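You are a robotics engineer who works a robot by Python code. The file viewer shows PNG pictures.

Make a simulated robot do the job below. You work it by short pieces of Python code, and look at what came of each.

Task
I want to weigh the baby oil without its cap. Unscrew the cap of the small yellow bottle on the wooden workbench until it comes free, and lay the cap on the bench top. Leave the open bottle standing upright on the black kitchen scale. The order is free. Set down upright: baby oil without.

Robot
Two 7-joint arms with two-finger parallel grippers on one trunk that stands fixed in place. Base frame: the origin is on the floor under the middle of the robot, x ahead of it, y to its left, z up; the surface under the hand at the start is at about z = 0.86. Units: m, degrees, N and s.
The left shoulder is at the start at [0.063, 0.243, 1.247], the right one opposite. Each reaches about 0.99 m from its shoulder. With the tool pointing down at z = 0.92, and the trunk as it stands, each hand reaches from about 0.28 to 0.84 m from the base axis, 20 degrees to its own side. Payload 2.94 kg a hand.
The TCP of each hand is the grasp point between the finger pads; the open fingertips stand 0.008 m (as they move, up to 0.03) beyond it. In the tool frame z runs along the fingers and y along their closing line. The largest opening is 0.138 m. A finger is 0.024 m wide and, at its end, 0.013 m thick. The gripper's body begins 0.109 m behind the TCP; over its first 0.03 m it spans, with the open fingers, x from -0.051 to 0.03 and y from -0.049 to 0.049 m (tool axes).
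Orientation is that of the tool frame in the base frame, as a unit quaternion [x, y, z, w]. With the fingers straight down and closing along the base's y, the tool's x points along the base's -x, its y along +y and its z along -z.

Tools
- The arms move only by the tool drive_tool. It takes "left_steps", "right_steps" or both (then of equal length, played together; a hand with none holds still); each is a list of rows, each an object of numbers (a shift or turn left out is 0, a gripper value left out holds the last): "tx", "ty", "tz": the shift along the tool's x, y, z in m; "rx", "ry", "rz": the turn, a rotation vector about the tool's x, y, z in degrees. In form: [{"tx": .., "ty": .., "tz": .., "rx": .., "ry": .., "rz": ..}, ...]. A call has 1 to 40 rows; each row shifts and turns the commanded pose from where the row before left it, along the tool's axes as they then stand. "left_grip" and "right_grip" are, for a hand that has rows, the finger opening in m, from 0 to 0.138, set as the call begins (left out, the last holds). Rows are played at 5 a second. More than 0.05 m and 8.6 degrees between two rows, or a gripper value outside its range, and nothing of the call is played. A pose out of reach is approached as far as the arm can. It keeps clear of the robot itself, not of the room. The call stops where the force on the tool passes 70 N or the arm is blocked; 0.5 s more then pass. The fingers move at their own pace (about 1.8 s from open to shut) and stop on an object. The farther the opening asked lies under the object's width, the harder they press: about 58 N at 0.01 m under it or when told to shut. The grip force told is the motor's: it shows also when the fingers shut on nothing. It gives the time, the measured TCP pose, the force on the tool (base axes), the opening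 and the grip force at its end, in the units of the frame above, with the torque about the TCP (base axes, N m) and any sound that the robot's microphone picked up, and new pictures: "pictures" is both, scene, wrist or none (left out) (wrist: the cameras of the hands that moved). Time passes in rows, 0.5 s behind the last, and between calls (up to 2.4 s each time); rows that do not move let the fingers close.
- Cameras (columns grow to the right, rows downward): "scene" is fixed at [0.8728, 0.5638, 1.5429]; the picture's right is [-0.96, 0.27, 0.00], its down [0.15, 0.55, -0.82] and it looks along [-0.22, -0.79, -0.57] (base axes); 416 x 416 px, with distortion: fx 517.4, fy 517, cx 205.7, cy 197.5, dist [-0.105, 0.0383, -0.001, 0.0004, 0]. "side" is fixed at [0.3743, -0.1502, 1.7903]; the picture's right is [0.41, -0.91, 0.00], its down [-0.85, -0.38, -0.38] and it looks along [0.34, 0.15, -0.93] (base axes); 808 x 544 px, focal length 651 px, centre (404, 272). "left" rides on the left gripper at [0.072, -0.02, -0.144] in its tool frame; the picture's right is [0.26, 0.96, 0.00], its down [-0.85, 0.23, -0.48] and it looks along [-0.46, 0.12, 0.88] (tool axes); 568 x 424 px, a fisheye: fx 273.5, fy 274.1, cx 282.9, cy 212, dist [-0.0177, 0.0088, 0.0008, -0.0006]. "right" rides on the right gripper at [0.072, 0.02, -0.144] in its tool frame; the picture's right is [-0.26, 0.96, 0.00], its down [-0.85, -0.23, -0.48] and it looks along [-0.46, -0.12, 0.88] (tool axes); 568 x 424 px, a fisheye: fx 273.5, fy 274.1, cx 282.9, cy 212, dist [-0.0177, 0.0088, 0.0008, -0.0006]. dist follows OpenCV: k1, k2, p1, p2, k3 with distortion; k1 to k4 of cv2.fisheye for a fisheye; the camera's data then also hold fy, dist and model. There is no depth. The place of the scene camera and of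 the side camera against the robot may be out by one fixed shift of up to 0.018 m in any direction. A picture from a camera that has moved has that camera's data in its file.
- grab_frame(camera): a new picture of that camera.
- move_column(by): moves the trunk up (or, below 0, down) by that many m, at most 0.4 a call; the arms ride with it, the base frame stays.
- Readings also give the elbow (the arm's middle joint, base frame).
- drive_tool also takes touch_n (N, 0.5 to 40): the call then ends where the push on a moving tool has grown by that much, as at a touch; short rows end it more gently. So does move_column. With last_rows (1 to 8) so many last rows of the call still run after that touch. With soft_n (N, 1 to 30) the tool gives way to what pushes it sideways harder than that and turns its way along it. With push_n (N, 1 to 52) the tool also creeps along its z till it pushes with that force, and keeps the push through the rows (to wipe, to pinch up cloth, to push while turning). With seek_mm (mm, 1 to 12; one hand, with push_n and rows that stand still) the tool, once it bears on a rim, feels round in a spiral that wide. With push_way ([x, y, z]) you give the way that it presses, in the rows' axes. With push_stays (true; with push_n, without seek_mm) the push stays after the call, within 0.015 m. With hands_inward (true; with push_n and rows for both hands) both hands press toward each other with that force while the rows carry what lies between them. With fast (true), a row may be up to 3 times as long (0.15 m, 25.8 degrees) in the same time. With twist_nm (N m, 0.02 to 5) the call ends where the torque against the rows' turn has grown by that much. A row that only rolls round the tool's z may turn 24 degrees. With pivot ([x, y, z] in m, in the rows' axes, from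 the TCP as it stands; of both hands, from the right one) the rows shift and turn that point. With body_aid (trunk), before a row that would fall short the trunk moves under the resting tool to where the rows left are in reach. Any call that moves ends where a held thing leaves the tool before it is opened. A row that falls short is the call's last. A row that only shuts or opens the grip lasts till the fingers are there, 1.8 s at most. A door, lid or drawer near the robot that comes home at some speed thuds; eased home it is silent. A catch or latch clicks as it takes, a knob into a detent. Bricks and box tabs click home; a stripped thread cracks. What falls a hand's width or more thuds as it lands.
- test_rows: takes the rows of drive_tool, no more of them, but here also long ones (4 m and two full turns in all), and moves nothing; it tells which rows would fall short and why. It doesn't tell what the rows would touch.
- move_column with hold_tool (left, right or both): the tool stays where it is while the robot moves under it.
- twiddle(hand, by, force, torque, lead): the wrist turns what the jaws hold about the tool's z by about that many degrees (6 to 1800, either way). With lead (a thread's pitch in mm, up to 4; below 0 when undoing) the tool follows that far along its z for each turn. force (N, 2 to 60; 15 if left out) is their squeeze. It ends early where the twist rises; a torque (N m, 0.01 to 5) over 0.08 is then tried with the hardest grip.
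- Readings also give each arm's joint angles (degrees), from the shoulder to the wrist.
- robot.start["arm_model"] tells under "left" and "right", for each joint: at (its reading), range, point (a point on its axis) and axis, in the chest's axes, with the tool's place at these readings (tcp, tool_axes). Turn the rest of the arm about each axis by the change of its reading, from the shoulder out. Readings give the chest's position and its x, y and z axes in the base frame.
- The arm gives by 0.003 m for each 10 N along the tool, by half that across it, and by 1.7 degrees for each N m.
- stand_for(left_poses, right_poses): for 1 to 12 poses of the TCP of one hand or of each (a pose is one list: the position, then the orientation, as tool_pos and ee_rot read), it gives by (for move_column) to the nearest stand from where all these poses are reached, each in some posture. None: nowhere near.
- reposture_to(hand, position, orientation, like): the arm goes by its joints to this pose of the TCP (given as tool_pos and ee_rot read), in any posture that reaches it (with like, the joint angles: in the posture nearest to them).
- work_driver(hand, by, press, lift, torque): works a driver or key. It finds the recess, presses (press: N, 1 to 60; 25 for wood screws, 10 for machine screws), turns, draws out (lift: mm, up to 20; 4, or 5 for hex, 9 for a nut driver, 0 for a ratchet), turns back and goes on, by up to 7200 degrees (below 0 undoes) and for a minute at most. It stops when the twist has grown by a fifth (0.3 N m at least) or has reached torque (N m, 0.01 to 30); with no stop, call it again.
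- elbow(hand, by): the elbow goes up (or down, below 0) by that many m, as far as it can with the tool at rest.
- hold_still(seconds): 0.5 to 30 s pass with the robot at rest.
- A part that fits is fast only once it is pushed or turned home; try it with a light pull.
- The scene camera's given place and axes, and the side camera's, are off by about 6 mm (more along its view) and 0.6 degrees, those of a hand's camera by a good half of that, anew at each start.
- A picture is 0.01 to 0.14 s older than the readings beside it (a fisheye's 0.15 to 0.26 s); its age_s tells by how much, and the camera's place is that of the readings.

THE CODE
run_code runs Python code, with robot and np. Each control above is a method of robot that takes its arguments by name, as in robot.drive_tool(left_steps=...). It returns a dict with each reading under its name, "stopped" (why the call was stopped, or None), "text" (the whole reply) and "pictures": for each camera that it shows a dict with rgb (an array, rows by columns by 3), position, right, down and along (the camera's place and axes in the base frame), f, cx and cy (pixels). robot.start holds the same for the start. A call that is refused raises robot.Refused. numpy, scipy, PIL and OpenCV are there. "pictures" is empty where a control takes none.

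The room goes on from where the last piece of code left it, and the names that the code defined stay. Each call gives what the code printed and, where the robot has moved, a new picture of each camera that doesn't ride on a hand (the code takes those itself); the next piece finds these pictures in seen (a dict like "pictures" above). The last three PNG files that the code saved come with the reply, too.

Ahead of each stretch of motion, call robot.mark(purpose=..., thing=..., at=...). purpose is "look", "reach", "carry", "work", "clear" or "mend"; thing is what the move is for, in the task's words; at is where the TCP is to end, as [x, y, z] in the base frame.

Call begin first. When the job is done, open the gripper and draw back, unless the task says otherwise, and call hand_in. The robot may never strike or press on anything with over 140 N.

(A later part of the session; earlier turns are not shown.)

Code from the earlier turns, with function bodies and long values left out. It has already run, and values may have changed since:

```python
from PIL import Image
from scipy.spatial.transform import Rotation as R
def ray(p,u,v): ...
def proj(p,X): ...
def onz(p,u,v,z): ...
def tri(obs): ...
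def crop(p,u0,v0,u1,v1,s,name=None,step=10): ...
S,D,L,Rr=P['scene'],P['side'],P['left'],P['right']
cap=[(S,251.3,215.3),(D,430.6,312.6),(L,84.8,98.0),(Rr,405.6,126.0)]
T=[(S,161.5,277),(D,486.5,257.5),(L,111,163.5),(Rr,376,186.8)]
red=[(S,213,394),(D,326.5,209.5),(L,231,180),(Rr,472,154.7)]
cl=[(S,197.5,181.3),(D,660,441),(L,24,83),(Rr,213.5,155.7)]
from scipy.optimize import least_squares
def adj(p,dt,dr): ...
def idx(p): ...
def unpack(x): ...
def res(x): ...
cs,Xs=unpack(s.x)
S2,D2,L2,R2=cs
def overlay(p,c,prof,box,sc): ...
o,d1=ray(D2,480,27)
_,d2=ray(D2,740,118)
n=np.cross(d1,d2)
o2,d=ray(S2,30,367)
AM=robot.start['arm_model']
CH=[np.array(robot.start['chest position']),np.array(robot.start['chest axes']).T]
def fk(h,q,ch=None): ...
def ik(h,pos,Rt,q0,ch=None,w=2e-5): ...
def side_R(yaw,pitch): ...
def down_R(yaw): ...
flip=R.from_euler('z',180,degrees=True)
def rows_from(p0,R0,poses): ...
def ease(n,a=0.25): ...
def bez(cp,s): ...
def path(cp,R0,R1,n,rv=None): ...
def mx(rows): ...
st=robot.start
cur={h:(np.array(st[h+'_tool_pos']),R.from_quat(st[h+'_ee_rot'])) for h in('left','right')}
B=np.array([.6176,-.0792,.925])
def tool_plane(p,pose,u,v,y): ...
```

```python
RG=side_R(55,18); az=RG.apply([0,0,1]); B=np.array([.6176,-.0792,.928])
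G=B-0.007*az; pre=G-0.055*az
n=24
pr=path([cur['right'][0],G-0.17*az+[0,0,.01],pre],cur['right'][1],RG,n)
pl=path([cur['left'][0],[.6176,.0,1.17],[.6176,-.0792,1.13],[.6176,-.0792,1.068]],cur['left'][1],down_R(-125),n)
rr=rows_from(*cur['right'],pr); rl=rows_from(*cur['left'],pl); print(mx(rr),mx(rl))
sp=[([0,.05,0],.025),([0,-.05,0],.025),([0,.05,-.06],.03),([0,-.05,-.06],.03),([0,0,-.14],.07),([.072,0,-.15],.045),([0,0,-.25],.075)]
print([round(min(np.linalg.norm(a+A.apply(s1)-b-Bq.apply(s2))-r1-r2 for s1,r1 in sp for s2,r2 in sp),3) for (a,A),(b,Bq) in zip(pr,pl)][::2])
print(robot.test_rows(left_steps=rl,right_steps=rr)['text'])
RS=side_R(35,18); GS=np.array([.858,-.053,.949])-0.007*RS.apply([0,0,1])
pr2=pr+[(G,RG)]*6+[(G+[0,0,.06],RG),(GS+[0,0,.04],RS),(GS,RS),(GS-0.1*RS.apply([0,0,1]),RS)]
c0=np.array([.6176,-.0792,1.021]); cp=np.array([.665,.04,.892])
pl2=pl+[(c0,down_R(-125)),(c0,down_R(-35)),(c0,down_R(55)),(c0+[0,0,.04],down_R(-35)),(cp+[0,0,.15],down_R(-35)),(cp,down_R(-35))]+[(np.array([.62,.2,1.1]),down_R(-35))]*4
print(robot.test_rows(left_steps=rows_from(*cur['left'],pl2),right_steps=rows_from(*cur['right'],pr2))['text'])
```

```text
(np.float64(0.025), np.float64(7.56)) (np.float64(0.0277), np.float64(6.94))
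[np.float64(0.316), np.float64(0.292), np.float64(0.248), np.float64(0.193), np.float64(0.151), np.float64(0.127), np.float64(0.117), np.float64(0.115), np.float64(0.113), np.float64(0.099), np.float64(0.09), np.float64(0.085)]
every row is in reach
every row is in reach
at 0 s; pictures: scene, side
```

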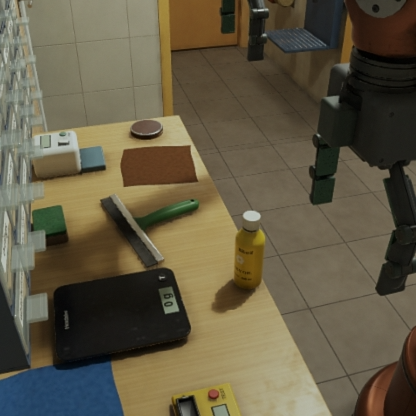

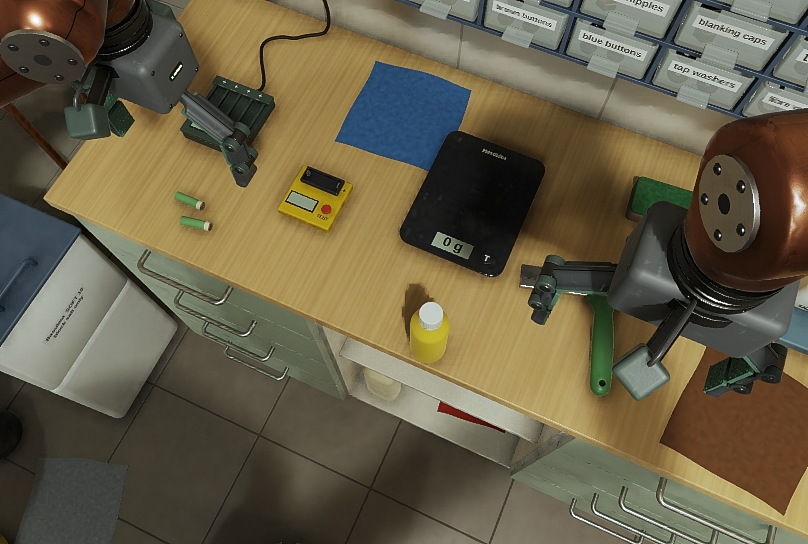

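```python
robot.mark(purpose="reach",thing="small yellow bottle and its cap",at=[float(v) for v in G])
r=robot.drive_tool(left_steps=rl,right_steps=rr,left_grip=0.05,right_grip=0.085,pictures="both")
print(r['text'])
cur={'left':pl[-1],'right':pr[-1]}; print(cur['left'][0],cur['left'][1].as_quat(),cur['right'][0],cur['right'][1].as_quat())
Q1={c:robot.grab_frame(camera=c)['pictures'][c] for c in('left','right')}
crop(Q1['left'],0,0,568,424,2,'l.png',step=50);crop(Q1['right'],0,0,568,424,2,'r.png',step=50)
r1=r
```

```text
time: 5.5
left_tool_pos: [0.6188, -0.0801, 1.0665]
left_ee_rot: [0.887, 0.462, 0.001, -0.001]
left_force: [-1.2, -0.4, 0.0]
left_wrist_torque: [-0.02, 0.02, 0.01]
left_gripper_width: 0.0497
left_grasp_force: 0.1
left_joint angles: [97.3, 22.1, -68.4, 77.4, 94.0, -95.9, -49.7]
left_elbow: [0.4367, 0.2266, 1.2889]
right_tool_pos: [0.5843, -0.1286, 0.9476]
right_ee_rot: [0.718, 0.373, 0.521, -0.271]
right_force: [0.0, -0.1, 0.3]
right_wrist_torque: [-0.03, -0.01, 0.02]
right_gripper_width: 0.0849
right_grasp_force: 0.1
right_joint angles: [29.7, 65.5, -54.7, 108.1, -32.1, 7.3, -89.7]
right_elbow: [0.1931, -0.5651, 1.084]
left joints allow a turn about the tool's z of: [120.0, -220.0]
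right joints allow a turn about the tool's z of: [360.0, -120.0]
trunk travel left (down, up): [-0.4, 0.334]
chest position: [0.0198, -0.0018, 1.2301]
chest axes: [[0.9984, 0.0, -0.0562], [0.0, 1.0, 0.0003], [0.0562, -0.0003, 0.9984]]
[ 0.6176 -0.0792  1.068 ] [8.87010833e-01 4.61748613e-01 0.00000000e+00 5.42101086e-20] [ 0.58377878 -0.12750171  0.94715905] [ 0.71760684  0.37356248  0.52137189 -0.27140903]
at 6 s; pictures: scene, side, l.png, r.png
```

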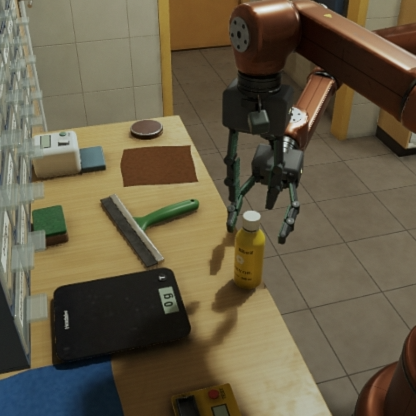

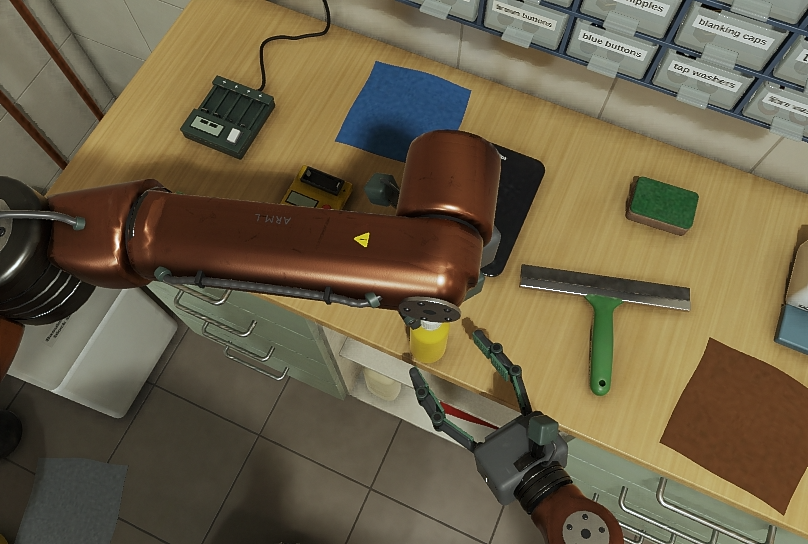

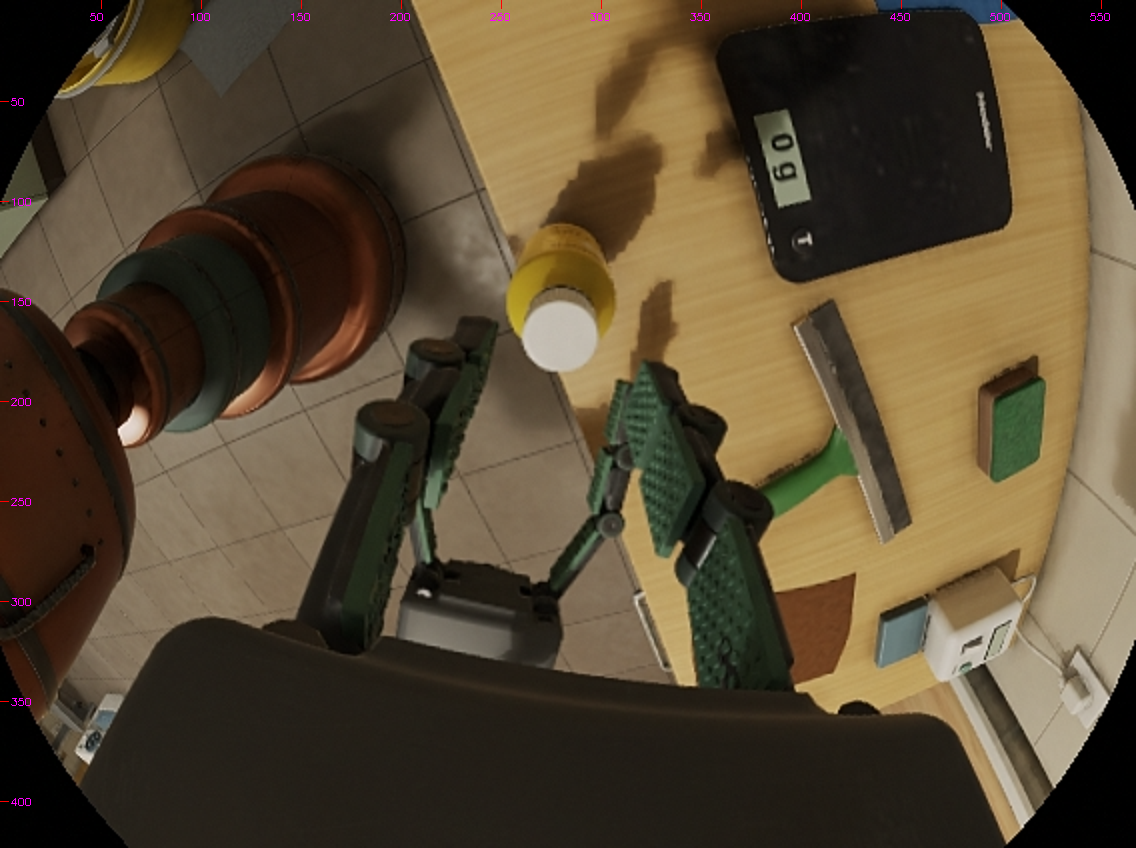

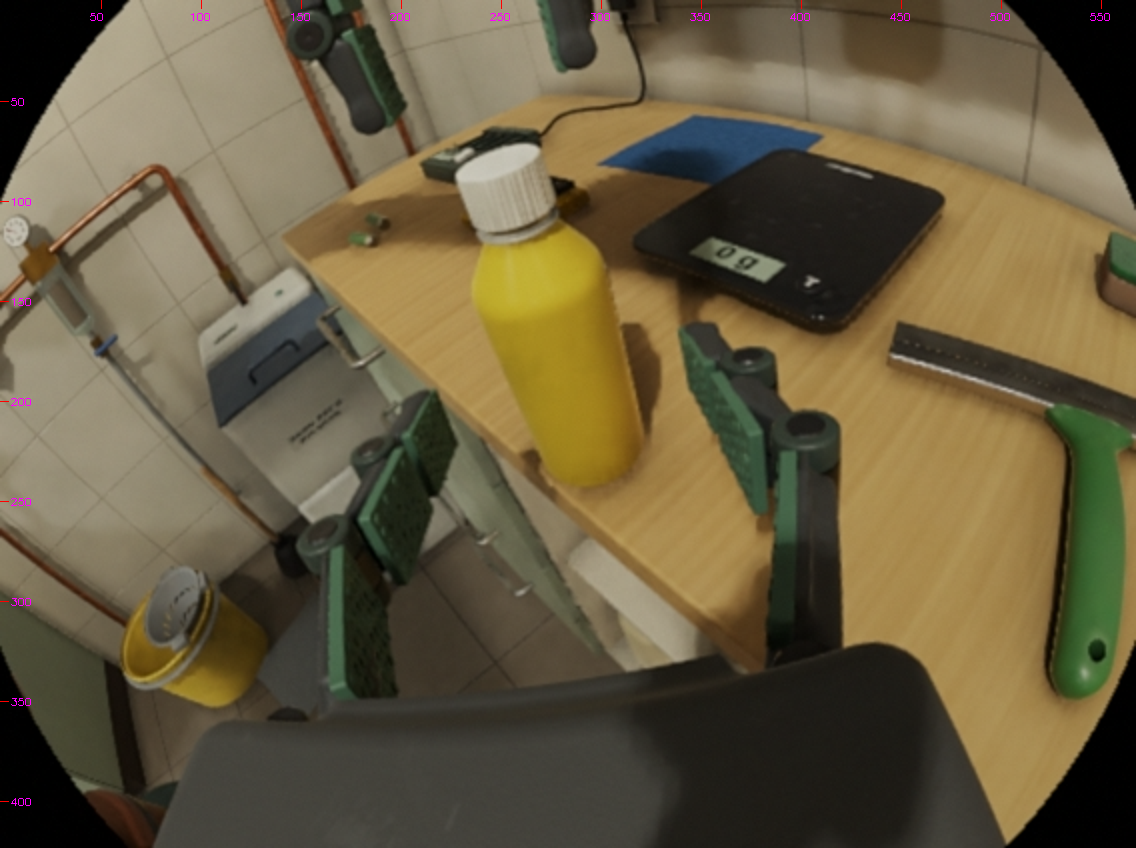

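```python
Q1['scene']=seen['scene'];Q1['side']=seen['side']
crop(Q1['left'],215,100,365,220,8,'a.png')
crop(Q1['right'],160,10,320,140,8,'b.png')
crop(Q1['right'],180,140,390,270,6,'c.png')
```

```text
at 6 s; pictures: a.png, b.png, c.png
```

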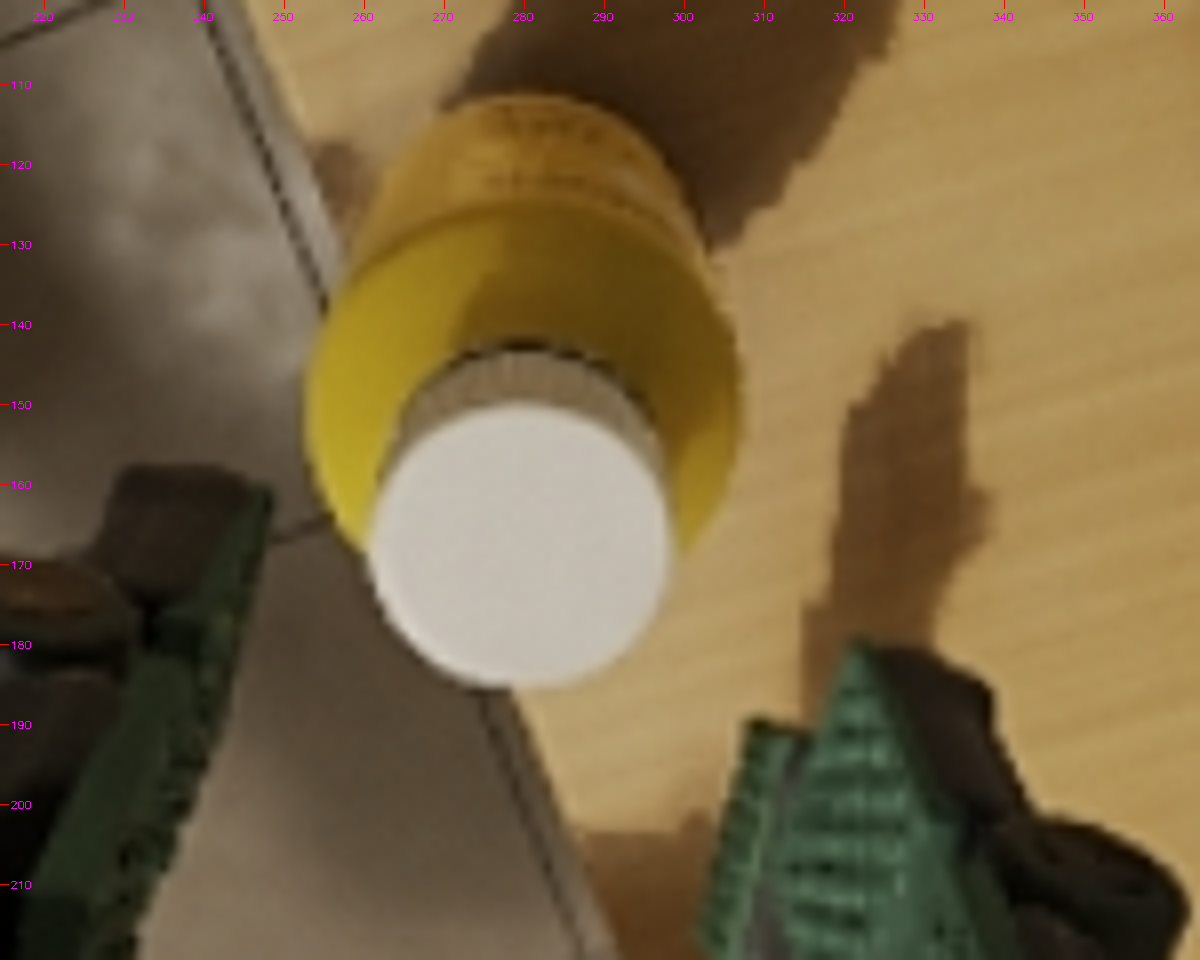

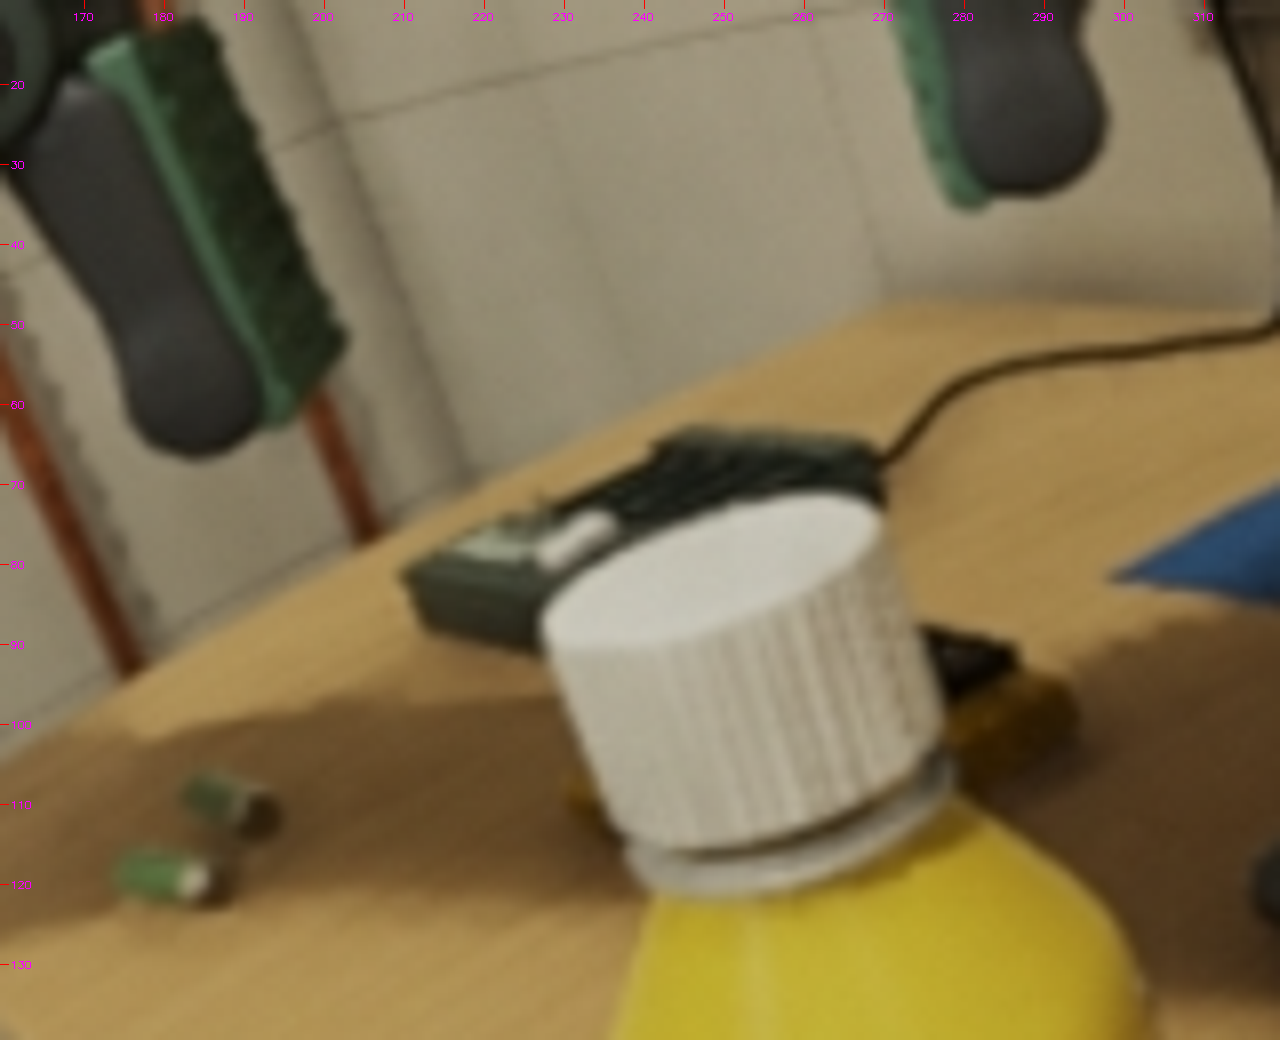

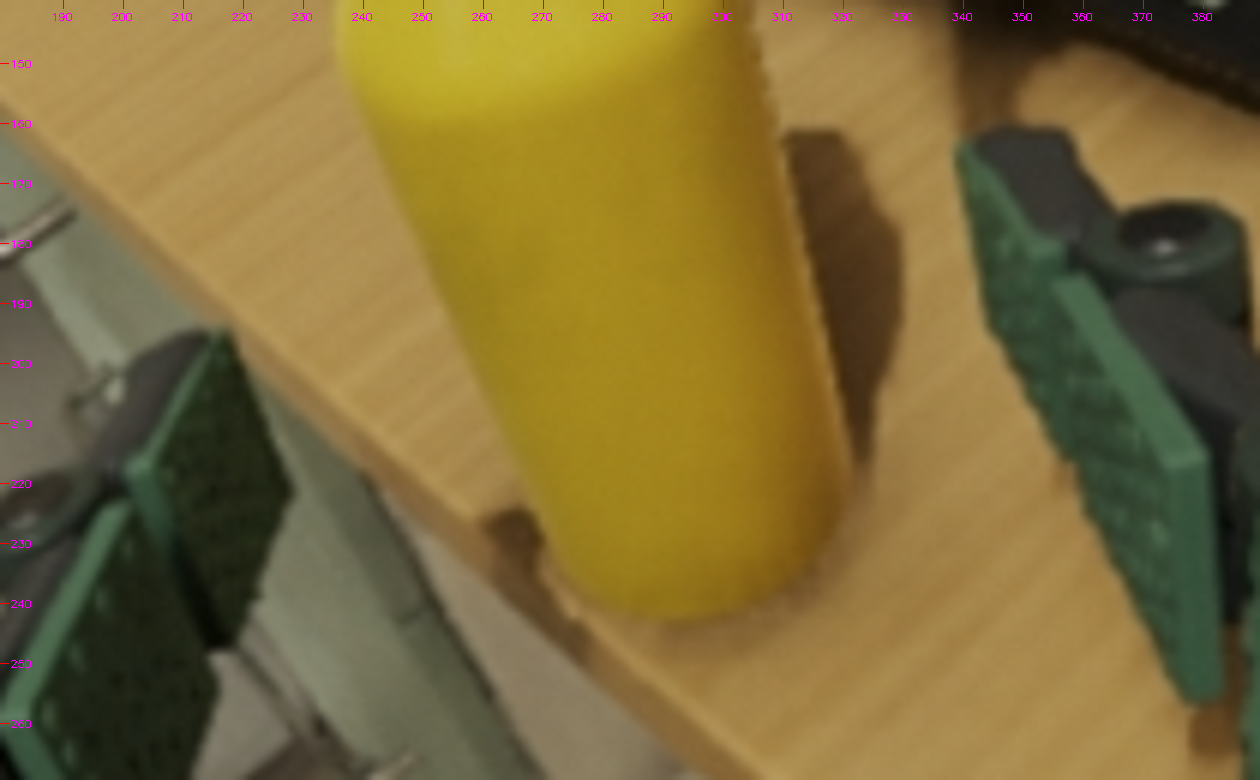

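```python
L1,R1=Q1['left'],Q1['right']
def pose(r,h): return np.array(r[h+'_tool_pos']),R.from_quat(r[h+'_ee_rot'])
def adjc(p,x):
    M=np.c_[p['right'],p['down'],p['along']];return adj(p,M@x[:3],M@x[3:6])
allc=[(S,0),(D,1),(L,2),(Rr,3),(L1,2),(R1,3)]
pts2=[cap+[(L1,279.7,167.7),(R1,248.6,80.4)],T+[(L1,401.5,120),(R1,405.5,140.5)],red,cl,[(D,44,198),(L,452,163),(R1,140.5,117.5)],[(S,179,115),(Rr,89,186)]]
# camera, u, v, reading, hand, sx, sy, ext index
fo=[(L1,248.5,160.5,r1,'left',1,-1,1),(L1,320.8,179.8,r1,'left',1,1,1),(R1,195.5,62,r1,'left',-1,-1,1),(R1,203,52.5,r1,'left',1,-1,1),(R1,278,35,r1,'left',1,1,1),
(R1,217.5,194.7,r1,'right',1,-1,2),(R1,228.5,221,r1,'right',-1,-1,2),(R1,338.7,164,r1,'right',1,1,2),(R1,344,193,r1,'right',-1,1,2),(L1,308,189.3,r1,'right',1,1,2),
(L,388.2,210.2,st,'left',1,1,0),(L,374.2,238.2,st,'left',-1,1,0),(L,175.3,155.7,st,'left',1,-1,0),
(Rr,177.5,215,st,'right',1,-1,0),(Rr,191,243,st,'right',-1,-1,0),(Rr,384.5,163.5,st,'right',1,1,0)]
def cam2(p,i,x):
    q=adjc(p,x[3+6*i:9+6*i])
    if i<2:q['position']=q['position']+x[:3]
    return q
def res2(x):
    C={id(p):cam2(p,i,x) for p,i in allc};ex=x[27:30];dw,hx=x[30:32];Xs=x[32:].reshape(-1,3)
    r=list(x[:3]/0.009)
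    for i in range(4):
        k=1 if i<2 else .55
        r+=list(x[3+6*i:6+6*i]/(np.array([.0035,.0035,.006])*k))+list(x[6+6*i:9+6*i]/(np.radians(.4)*k))
    for o,X in zip(pts2,Xs):
        for p,u,v in o: r+=list((proj(C[id(p)],X)[0]-[u,v])/0.7)
    for p,u,v,rd,h,sx,sy,k in fo:
        t,Q=pose(rd,h);X=t+Q.apply([sx*hx,sy*(rd[h+'_gripper_width']/2+dw),ex[k]])
        r+=list((proj(C[id(p)],X)[0]-[u,v])/1.0)
    r+=[(Xs[4,2]-Xs[5,2])/0.001,(Xs[3,2]-Xs[4,2]-0.001)/0.002,(Xs[4,2]-0.86)/0.004,dw/.001,(hx-.0115)/.001]
    return np.array(r)
s=least_squares(res2,np.r_[np.zeros(27),.008,.028,.022,0,.012,Xs.ravel()],x_scale=0.01)
xc=s.x;print(s.cost,np.round(xc[:3],4));print(np.round(xc[3:27].reshape(4,6),4));print('ext',np.round(xc[27:32],4));X2=xc[32:].reshape(-1,3);print(np.round(X2,4))
print(np.round(s.fun[-37:-5].reshape(-1,2),1).tolist())
print('raw',tri([(L1,279.7,167.7),(R1,248.6,80.4)]))
c=X2[0];prof=[(.0148,c[2]),(.0148,c[2]-.020),(.0255,c[2]-.044),(.0255,.866)]
Image.fromarray(np.hstack([overlay(cam2(L1,2,xc),c,prof,(225,60,335,260),5),overlay(cam2(R1,3,xc),c,prof,(215,55,335,255),5)])).save('a.png')
```

```text
58.415658267225155 [-0.0011 -0.0016 -0.0102]
[[ 0.      0.0026 -0.0063 -0.0069 -0.0028  0.0004]
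 [ 0.0027  0.0024 -0.0008 -0.0017 -0.0051  0.0006]
 [ 0.001   0.002  -0.0002 -0.0015  0.0026 -0.0008]
 [ 0.001  -0.0017 -0.004  -0.0022  0.0027 -0.0029]]
ext [0.0046 0.0299 0.023  0.0007 0.0112]
[[ 0.6185 -0.0779  1.0103]
 [ 0.7734 -0.1061  0.8817]
 [ 0.7497  0.1508  0.8799]
 [ 0.6244 -0.4229  0.8608]
 [ 0.5923  0.5808  0.8598]
 [ 0.5876 -0.7803  0.8599]]
[[1.3, -1.5], [0.2, -2.4], [0.8, 0.5], [-0.3, 1.9], [-2.0, -3.6], [-1.1, -0.8], [-1.3, -0.4], [-0.6, -0.3], [-0.5, 0.2], [4.4, 1.7], [-1.8, 0.7], [-1.2, 0.1], [-1.8, 1.8], [2.7, 0.0], [2.2, -1.4], [3.2, 0.5]]
raw (array([ 0.6175126 , -0.07619601,  1.00739958]), [array([ 0.0006, -0.0003,  0.    ]), array([-0.0006,  0.0003, -0.    ])])
at 6 s; pictures: a.png
```

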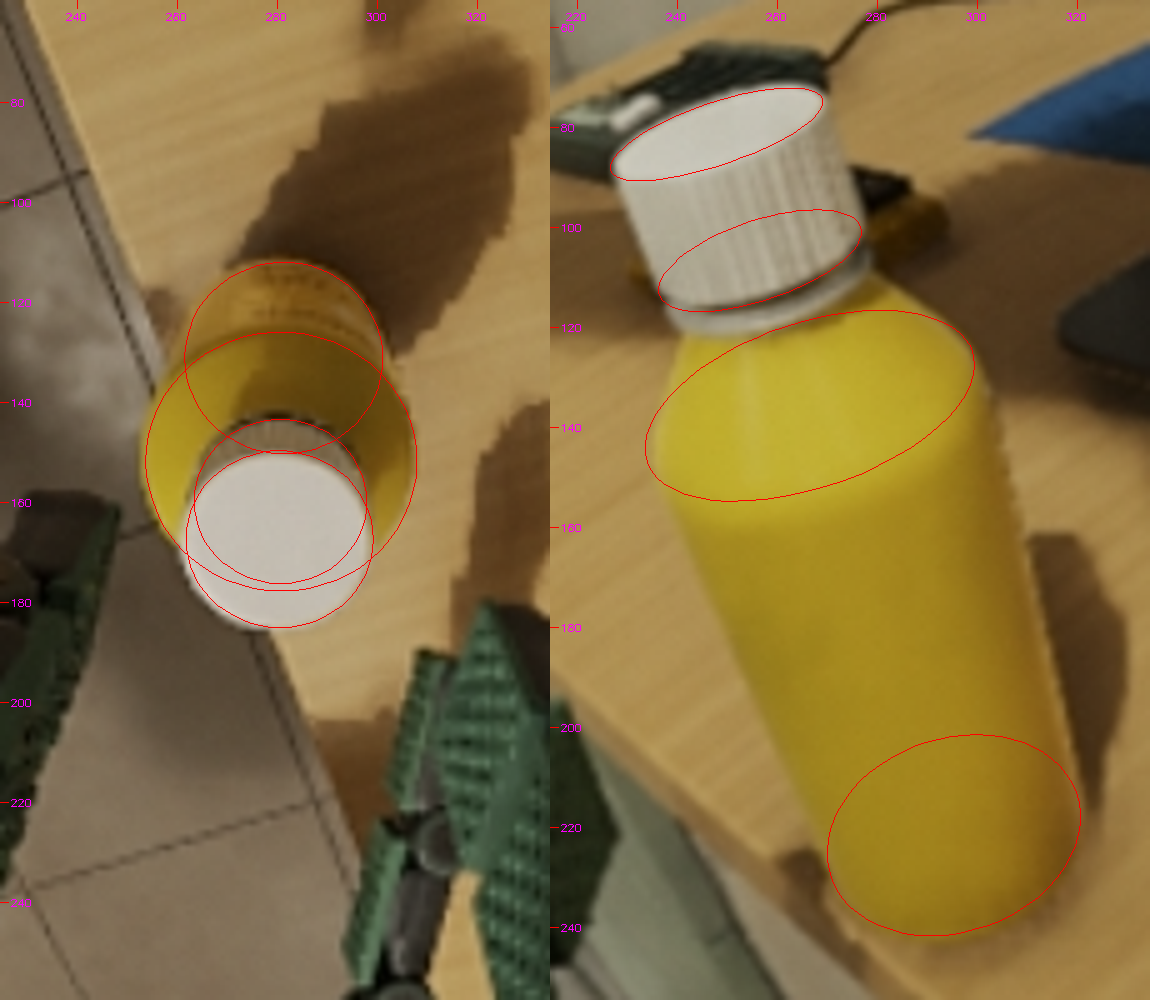

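```python
def go(left=None,right=None,**kw):
    a={}
    if left is not None:a['left_steps']=rows_from(*cur['left'],left)
    if right is not None:a['right_steps']=rows_from(*cur['right'],right)
    r=robot.drive_tool(**a,**kw)
    for h,p in(('left',left),('right',right)):
        if p is not None: cur[h]=p[-1] if r['stopped'] is None else pose(r,h)
    return r
def show(r):
    print('\n'.join(l for l in r['text'].split('\n') if not l.startswith(('chest','trunk')) and 'elbow' not in l)); print('stopped:',r['stopped'])
B=np.array([.618,-.0776,.928]);G=B-0.009*az
robot.mark(purpose="reach",thing="small yellow bottle",at=[float(v) for v in G])
r=go(right=path([cur['right'][0],G],RG,RG,5)); print(r['right_tool_pos'],r['right_force'],r['stopped'],G)
if r['stopped'] is None:
    r=go(right=[cur['right']],right_grip=0.043); show(r); r2=r
Q2={c:robot.grab_frame(camera=c)['pictures'][c] for c in('left','right')}
c=np.array([.618,-.0776,1.0103])
Image.fromarray(np.hstack([overlay(cam2(Q2['left'],2,xc),c,prof,(215,60,345,260),5),overlay(cam2(Q2['right'],3,xc),c,prof,(195,55,345,255),5)])).save('a.png')
crop(Q2['right'],0,0,568,424,2,'r.png',step=50)
```

```text
[0.6111, -0.0849, 0.9319] [-0.8, 0.7, -0.4] None [ 0.61309047 -0.08461154  0.93078115]
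time: 9.1
left_tool_pos: [0.619, -0.0802, 1.0665]
left_ee_rot: [0.887, 0.462, 0.001, -0.001]
left_force: [0.6, 0.0, -0.1]
left_mean force: [-0.03, 0.15, 0.21]
left_wrist_torque: [-0.01, 0.04, 0.01]
left_gripper_width: 0.0497
left_grasp_force: 0.0
left_joint angles: [97.3, 22.1, -68.4, 77.4, 94.0, -95.9, -49.7]
right_tool_pos: [0.6145, -0.0849, 0.9297]
right_ee_rot: [0.718, 0.374, 0.52, -0.271]
right_force: [-1.2, -0.4, -0.9]
right_mean force: [-0.13, -0.05, -0.11]
right_wrist_torque: [-0.01, 0.01, 0.03]
right_gripper_width: 0.0507
right_grasp_force: 32.9
right_joint angles: [36.7, 59.0, -60.9, 102.4, -33.3, 4.5, -88.1]
right joints allow a turn about the tool's z of: [360.0, -120.0]
stopped: None
at 9 s; pictures: scene, side, a.png, r.png
```

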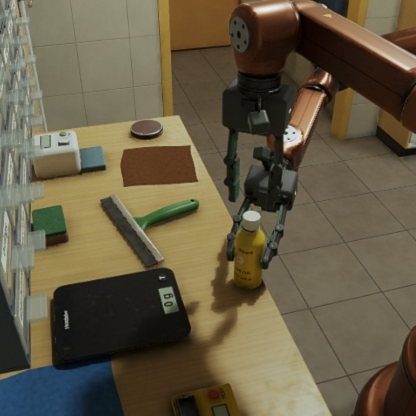

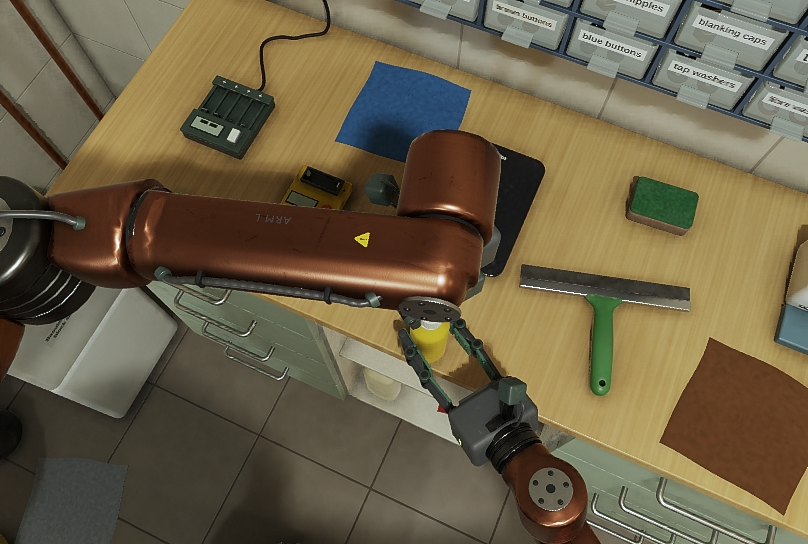

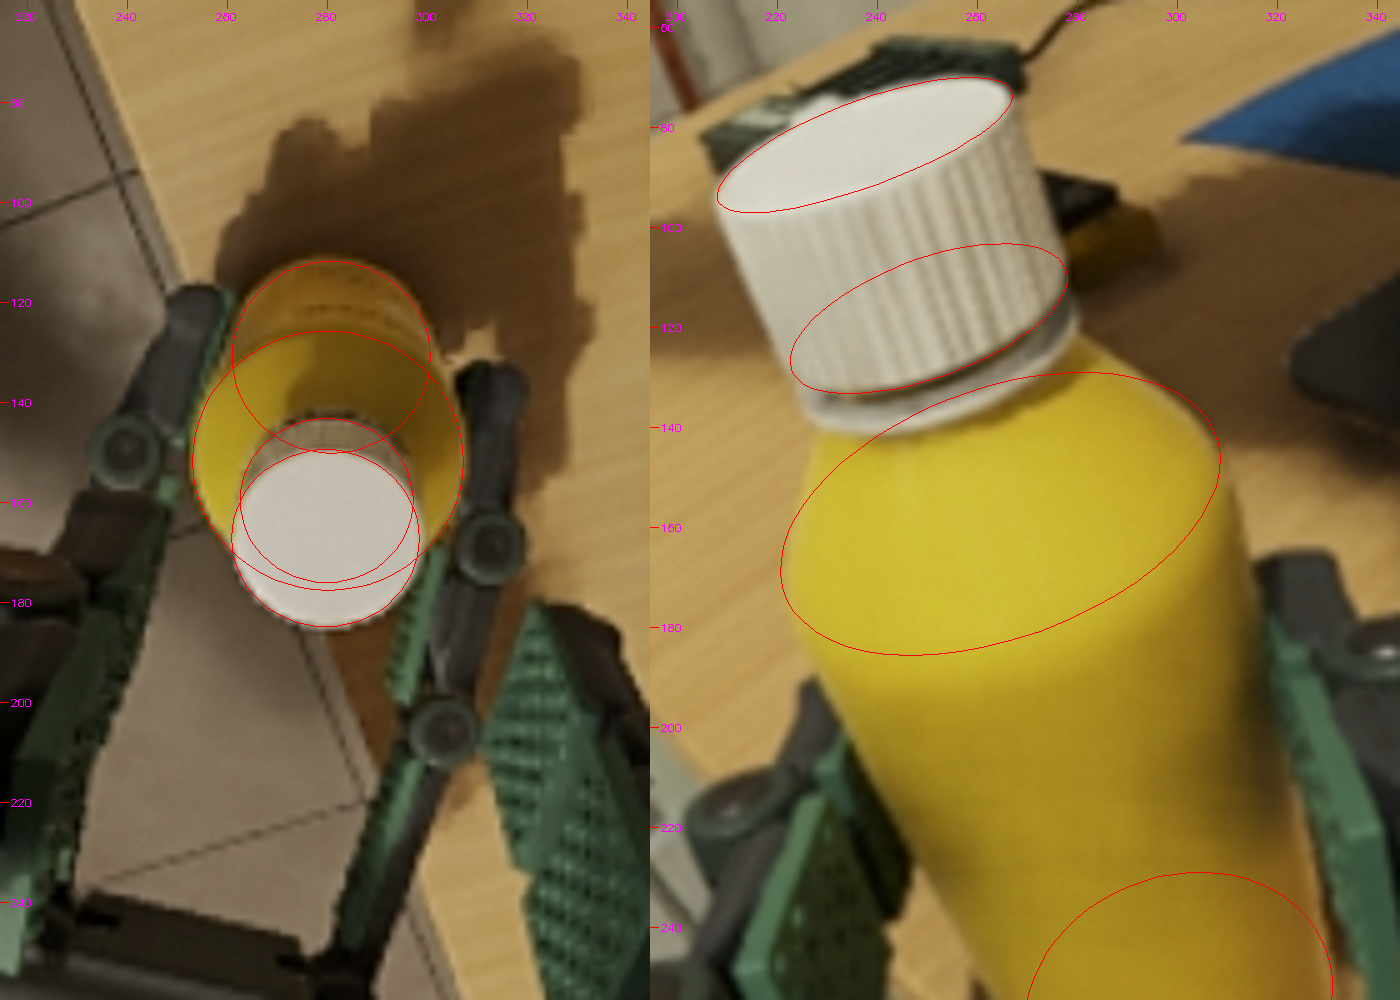

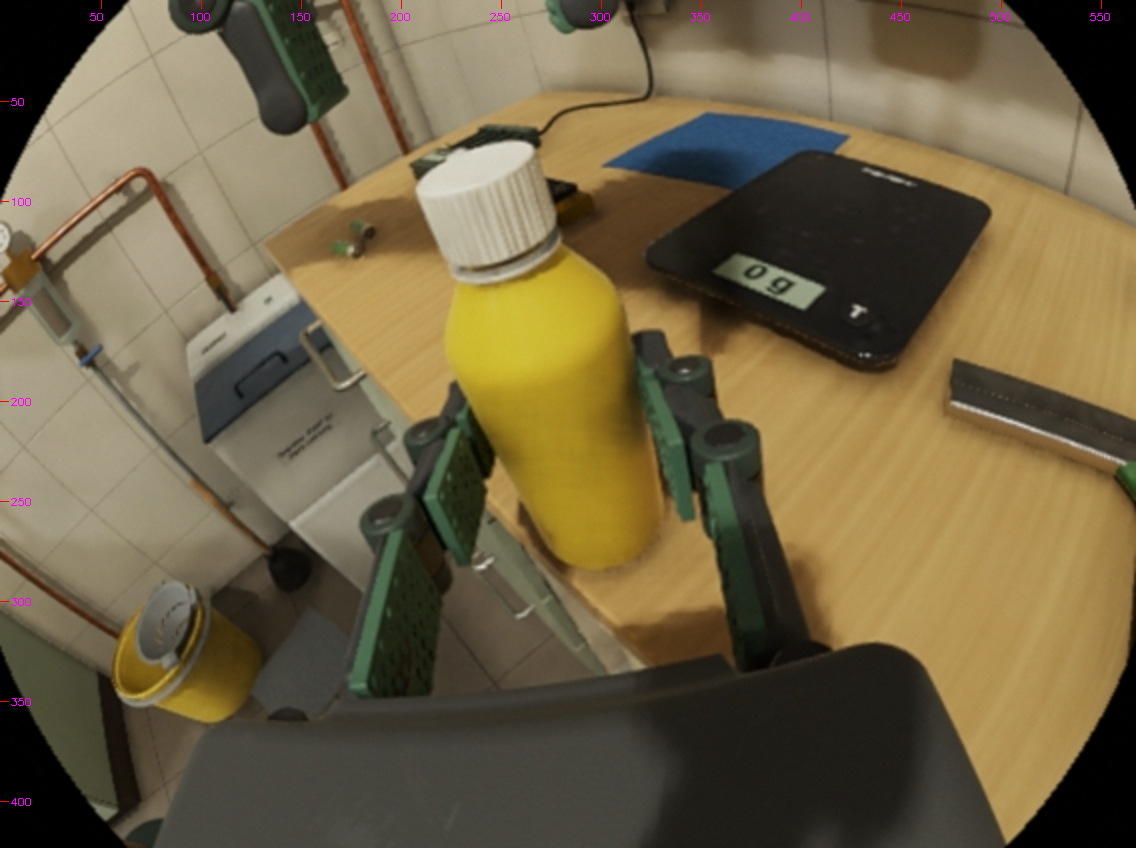

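```python
C0=np.array([.6172,-.0770,1.024])
robot.mark(purpose="reach",thing="cap of the small yellow bottle",at=[.618,-.0777,1.023])
r=go(left=path([cur['left'][0],C0+[0,0,.02],C0],cur['left'][1],cur['left'][1],5)+[(C0,cur['left'][1])]); show(r)
def wr():
    rs={c:robot.grab_frame(camera=c) for c in('left','right')}
    Q={c:rs[c]['pictures'][c] for c in rs}
    crop(Q['left'],0,0,568,424,2,'l.png',step=50);crop(Q['right'],0,0,568,424,2,'r.png',step=50)
    return Q
Q3=wr()
Image.fromarray(np.hstack([crop(Q3['left'],205,120,345,260,5),crop(Q3['right'],170,30,320,170,5)])).save('a.png')
```

```text
time: 11.0
left_tool_pos: [0.6176, -0.0769, 1.0245]
left_ee_rot: [0.887, 0.462, 0.0, -0.001]
left_force: [-0.2, 0.0, -0.2]
left_wrist_torque: [0.0, -0.02, 0.03]
left_gripper_width: 0.0497
left_grasp_force: 0.0
left_joint angles: [93.7, 21.8, -70.1, 78.9, 91.0, -93.2, -49.3]
right_tool_pos: [0.614, -0.0848, 0.9299]
right_ee_rot: [0.718, 0.374, 0.52, -0.271]
right_force: [-0.5, -0.5, 0.2]
right_wrist_torque: [0.0, 0.0, 0.0]
right_gripper_width: 0.0507
right_grasp_force: 33.3
right_joint angles: [36.7, 59.1, -60.9, 102.5, -33.3, 4.5, -88.1]
left joints allow a turn about the tool's z of: [120.0, -220.0]
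stopped: None
at 11 s; pictures: scene, side, l.png, r.png, a.png
```

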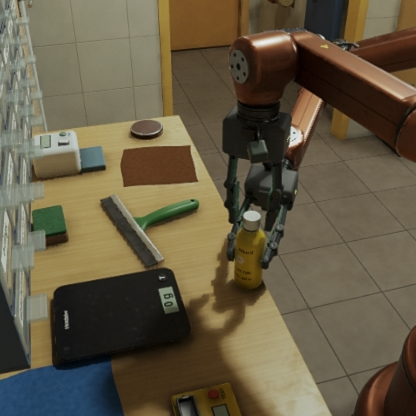

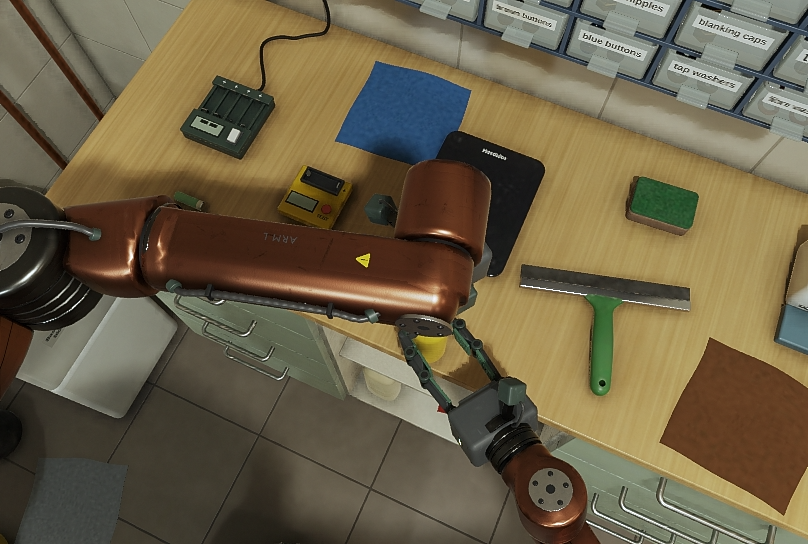

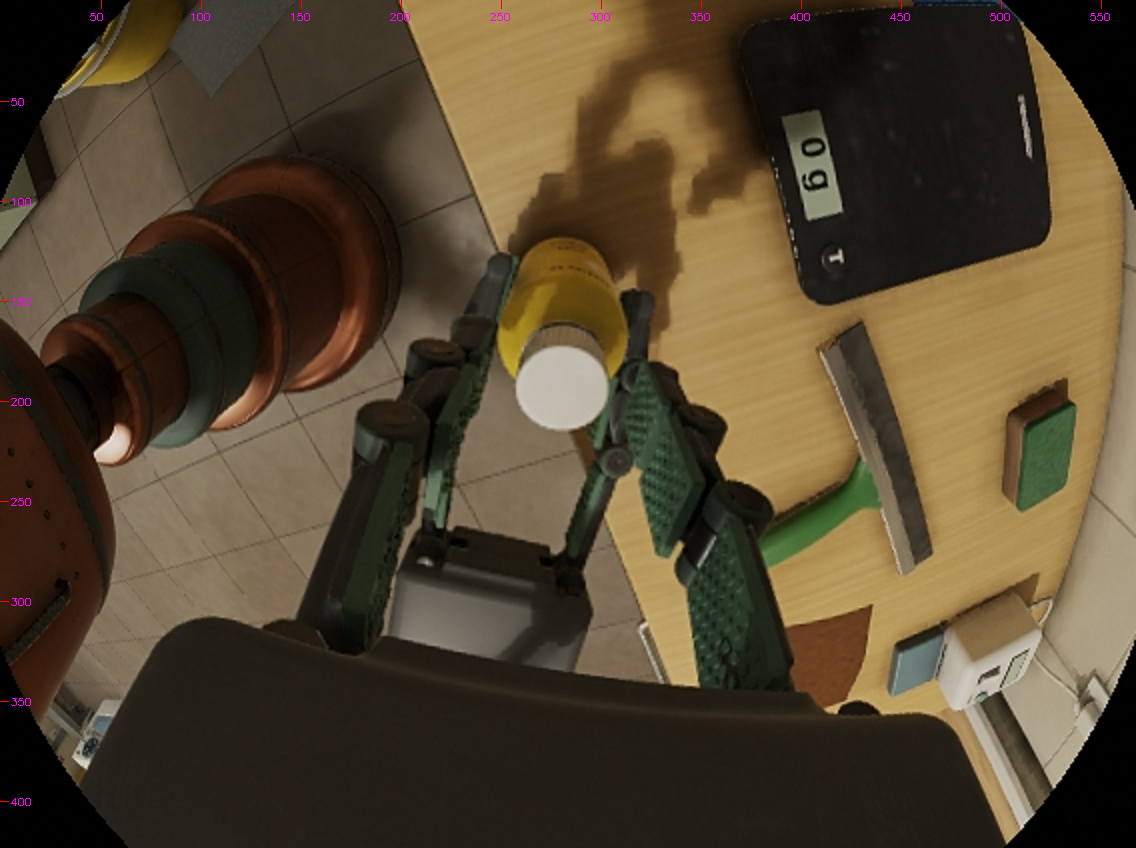

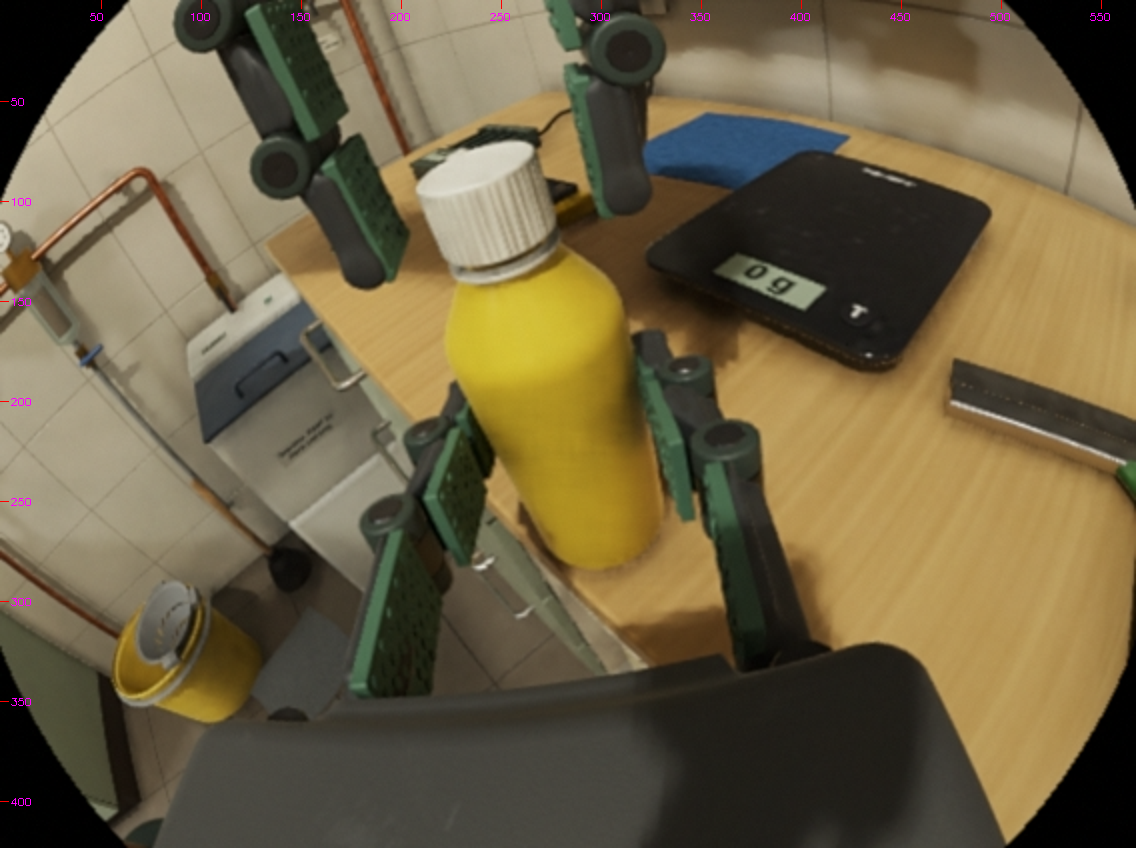

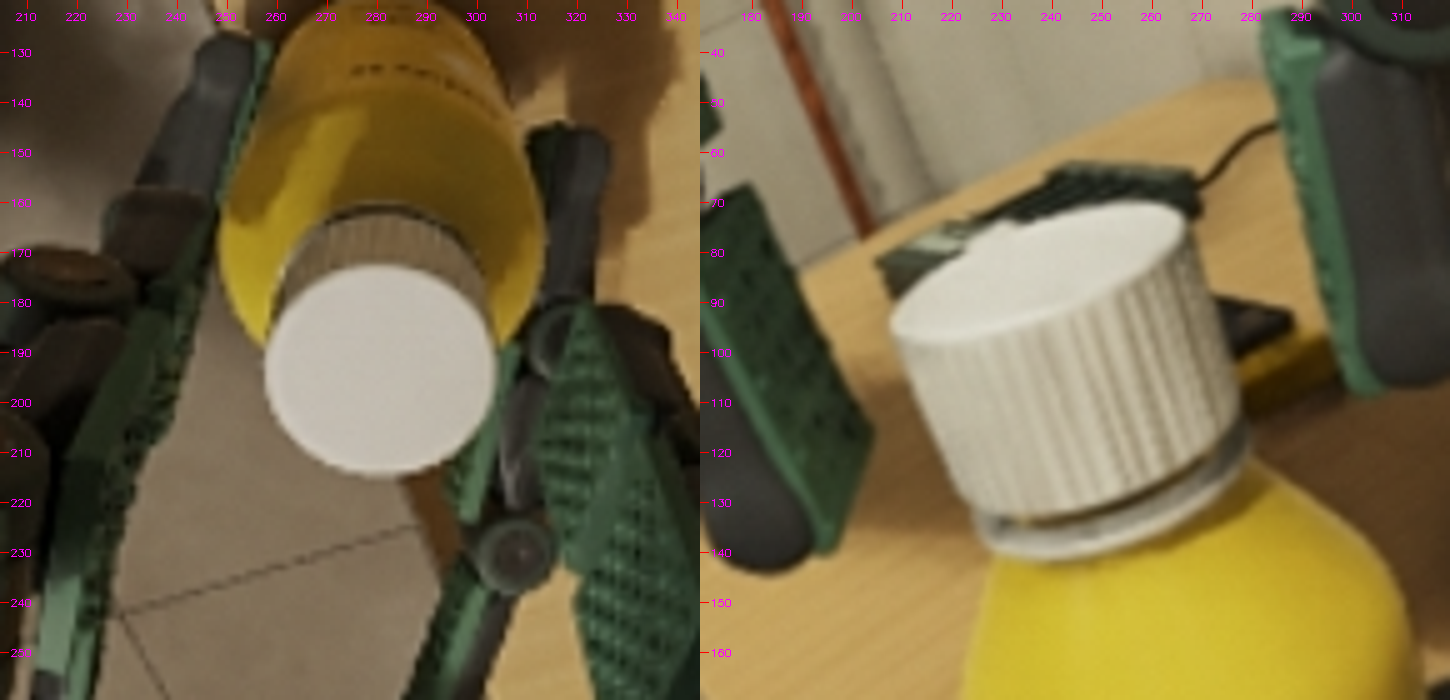

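```python
Lc,Rc=cam2(Q3['left'],2,xc),cam2(Q3['right'],3,xc)
X,e=tri([(Lc,281,193.8),(Rc,237.5,84.3)]);t,Q=pose(r,'left');print(X,e,Q.inv().apply(X-t))
for u,v in[(196.5,140),(204.5,117)]:
    p=tool_plane(Rc,(t,Q),u,v,-.0255);print(p,t+Q.apply(p))
for sx in(1,-1):
  for sy in(1,-1): print(sx,sy,proj(Rc,t+Q.apply([sx*.0112,sy*.0255,.03])),proj(Lc,t+Q.apply([sx*.0112,sy*.0255,.03])))
```

```text
[ 0.61752459 -0.07815936  1.00955094] [array([-0.0003,  0.0002, -0.    ]), array([ 0.0003, -0.0002,  0.    ])] [-0.00108897  0.00068659  0.01494687]
[-0.0142 -0.0255  0.0309] [ 0.58853694 -0.07386422  0.99363217]
[ 0.0111 -0.0255  0.0309] [ 0.60303899 -0.05313308  0.99365554]
1 1 [[293.42114549  88.99135681]] [[319.99962185 177.75609411]]
1 -1 [[203.90222704 115.56835034]] [[247.61833175 159.14082373]]
-1 1 [[299.0405812  105.45846831]] [[310.16547588 205.67884902]]
-1 -1 [[196.8484745  135.43751509]] [[240.85566059 188.6917369 ]]
at 11 s; pictures: none, as the robot has not moved
```

```python
robot.mark(purpose="work",thing="cap of the small yellow bottle",at=[.618,-.0777,1.026])
r=robot.twiddle(hand="left",by=-180,force=40,torque=1.5,lead=-3); show(r)
Q4=wr()
Image.fromarray(np.hstack([crop(Q1['scene'],205,170,295,310,5),crop(robot.grab_frame(camera='scene')['pictures']['scene'],205,170,295,310,5),crop(Q4['right'],170,30,320,170,5)])).save('a.png')
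```

```text
time: 20.1
left_tool_pos: [0.6179, -0.0774, 1.0273]
left_ee_rot: [-0.463, 0.887, 0.0, 0.002]
left_force: [0.1, 1.3, 0.4]
left_mean force: [0.0, 0.14, 0.25]
left_wrist_torque: [0.0, -0.02, 0.02]
left_gripper_width: 0.0438
left_grasp_force: 0.0
left_joint angles: [90.9, 20.7, -65.5, 79.1, 87.2, -96.9, 130.9]
right_tool_pos: [0.6132, -0.0846, 0.9315]
right_ee_rot: [0.717, 0.374, 0.522, -0.273]
right_force: [0.0, -0.2, -1.6]
right_mean force: [-0.02, -0.16, -2.14]
right_wrist_torque: [0.02, -0.02, 0.0]
right_gripper_width: 0.0507
right_grasp_force: 33.5
right_joint angles: [36.2, 58.9, -60.4, 102.6, -33.4, 4.6, -88.3]
fingers rolled: -180.0
strokes: 2
stopped: None
at 20 s; pictures: scene, side, l.png, r.png, a.png
```

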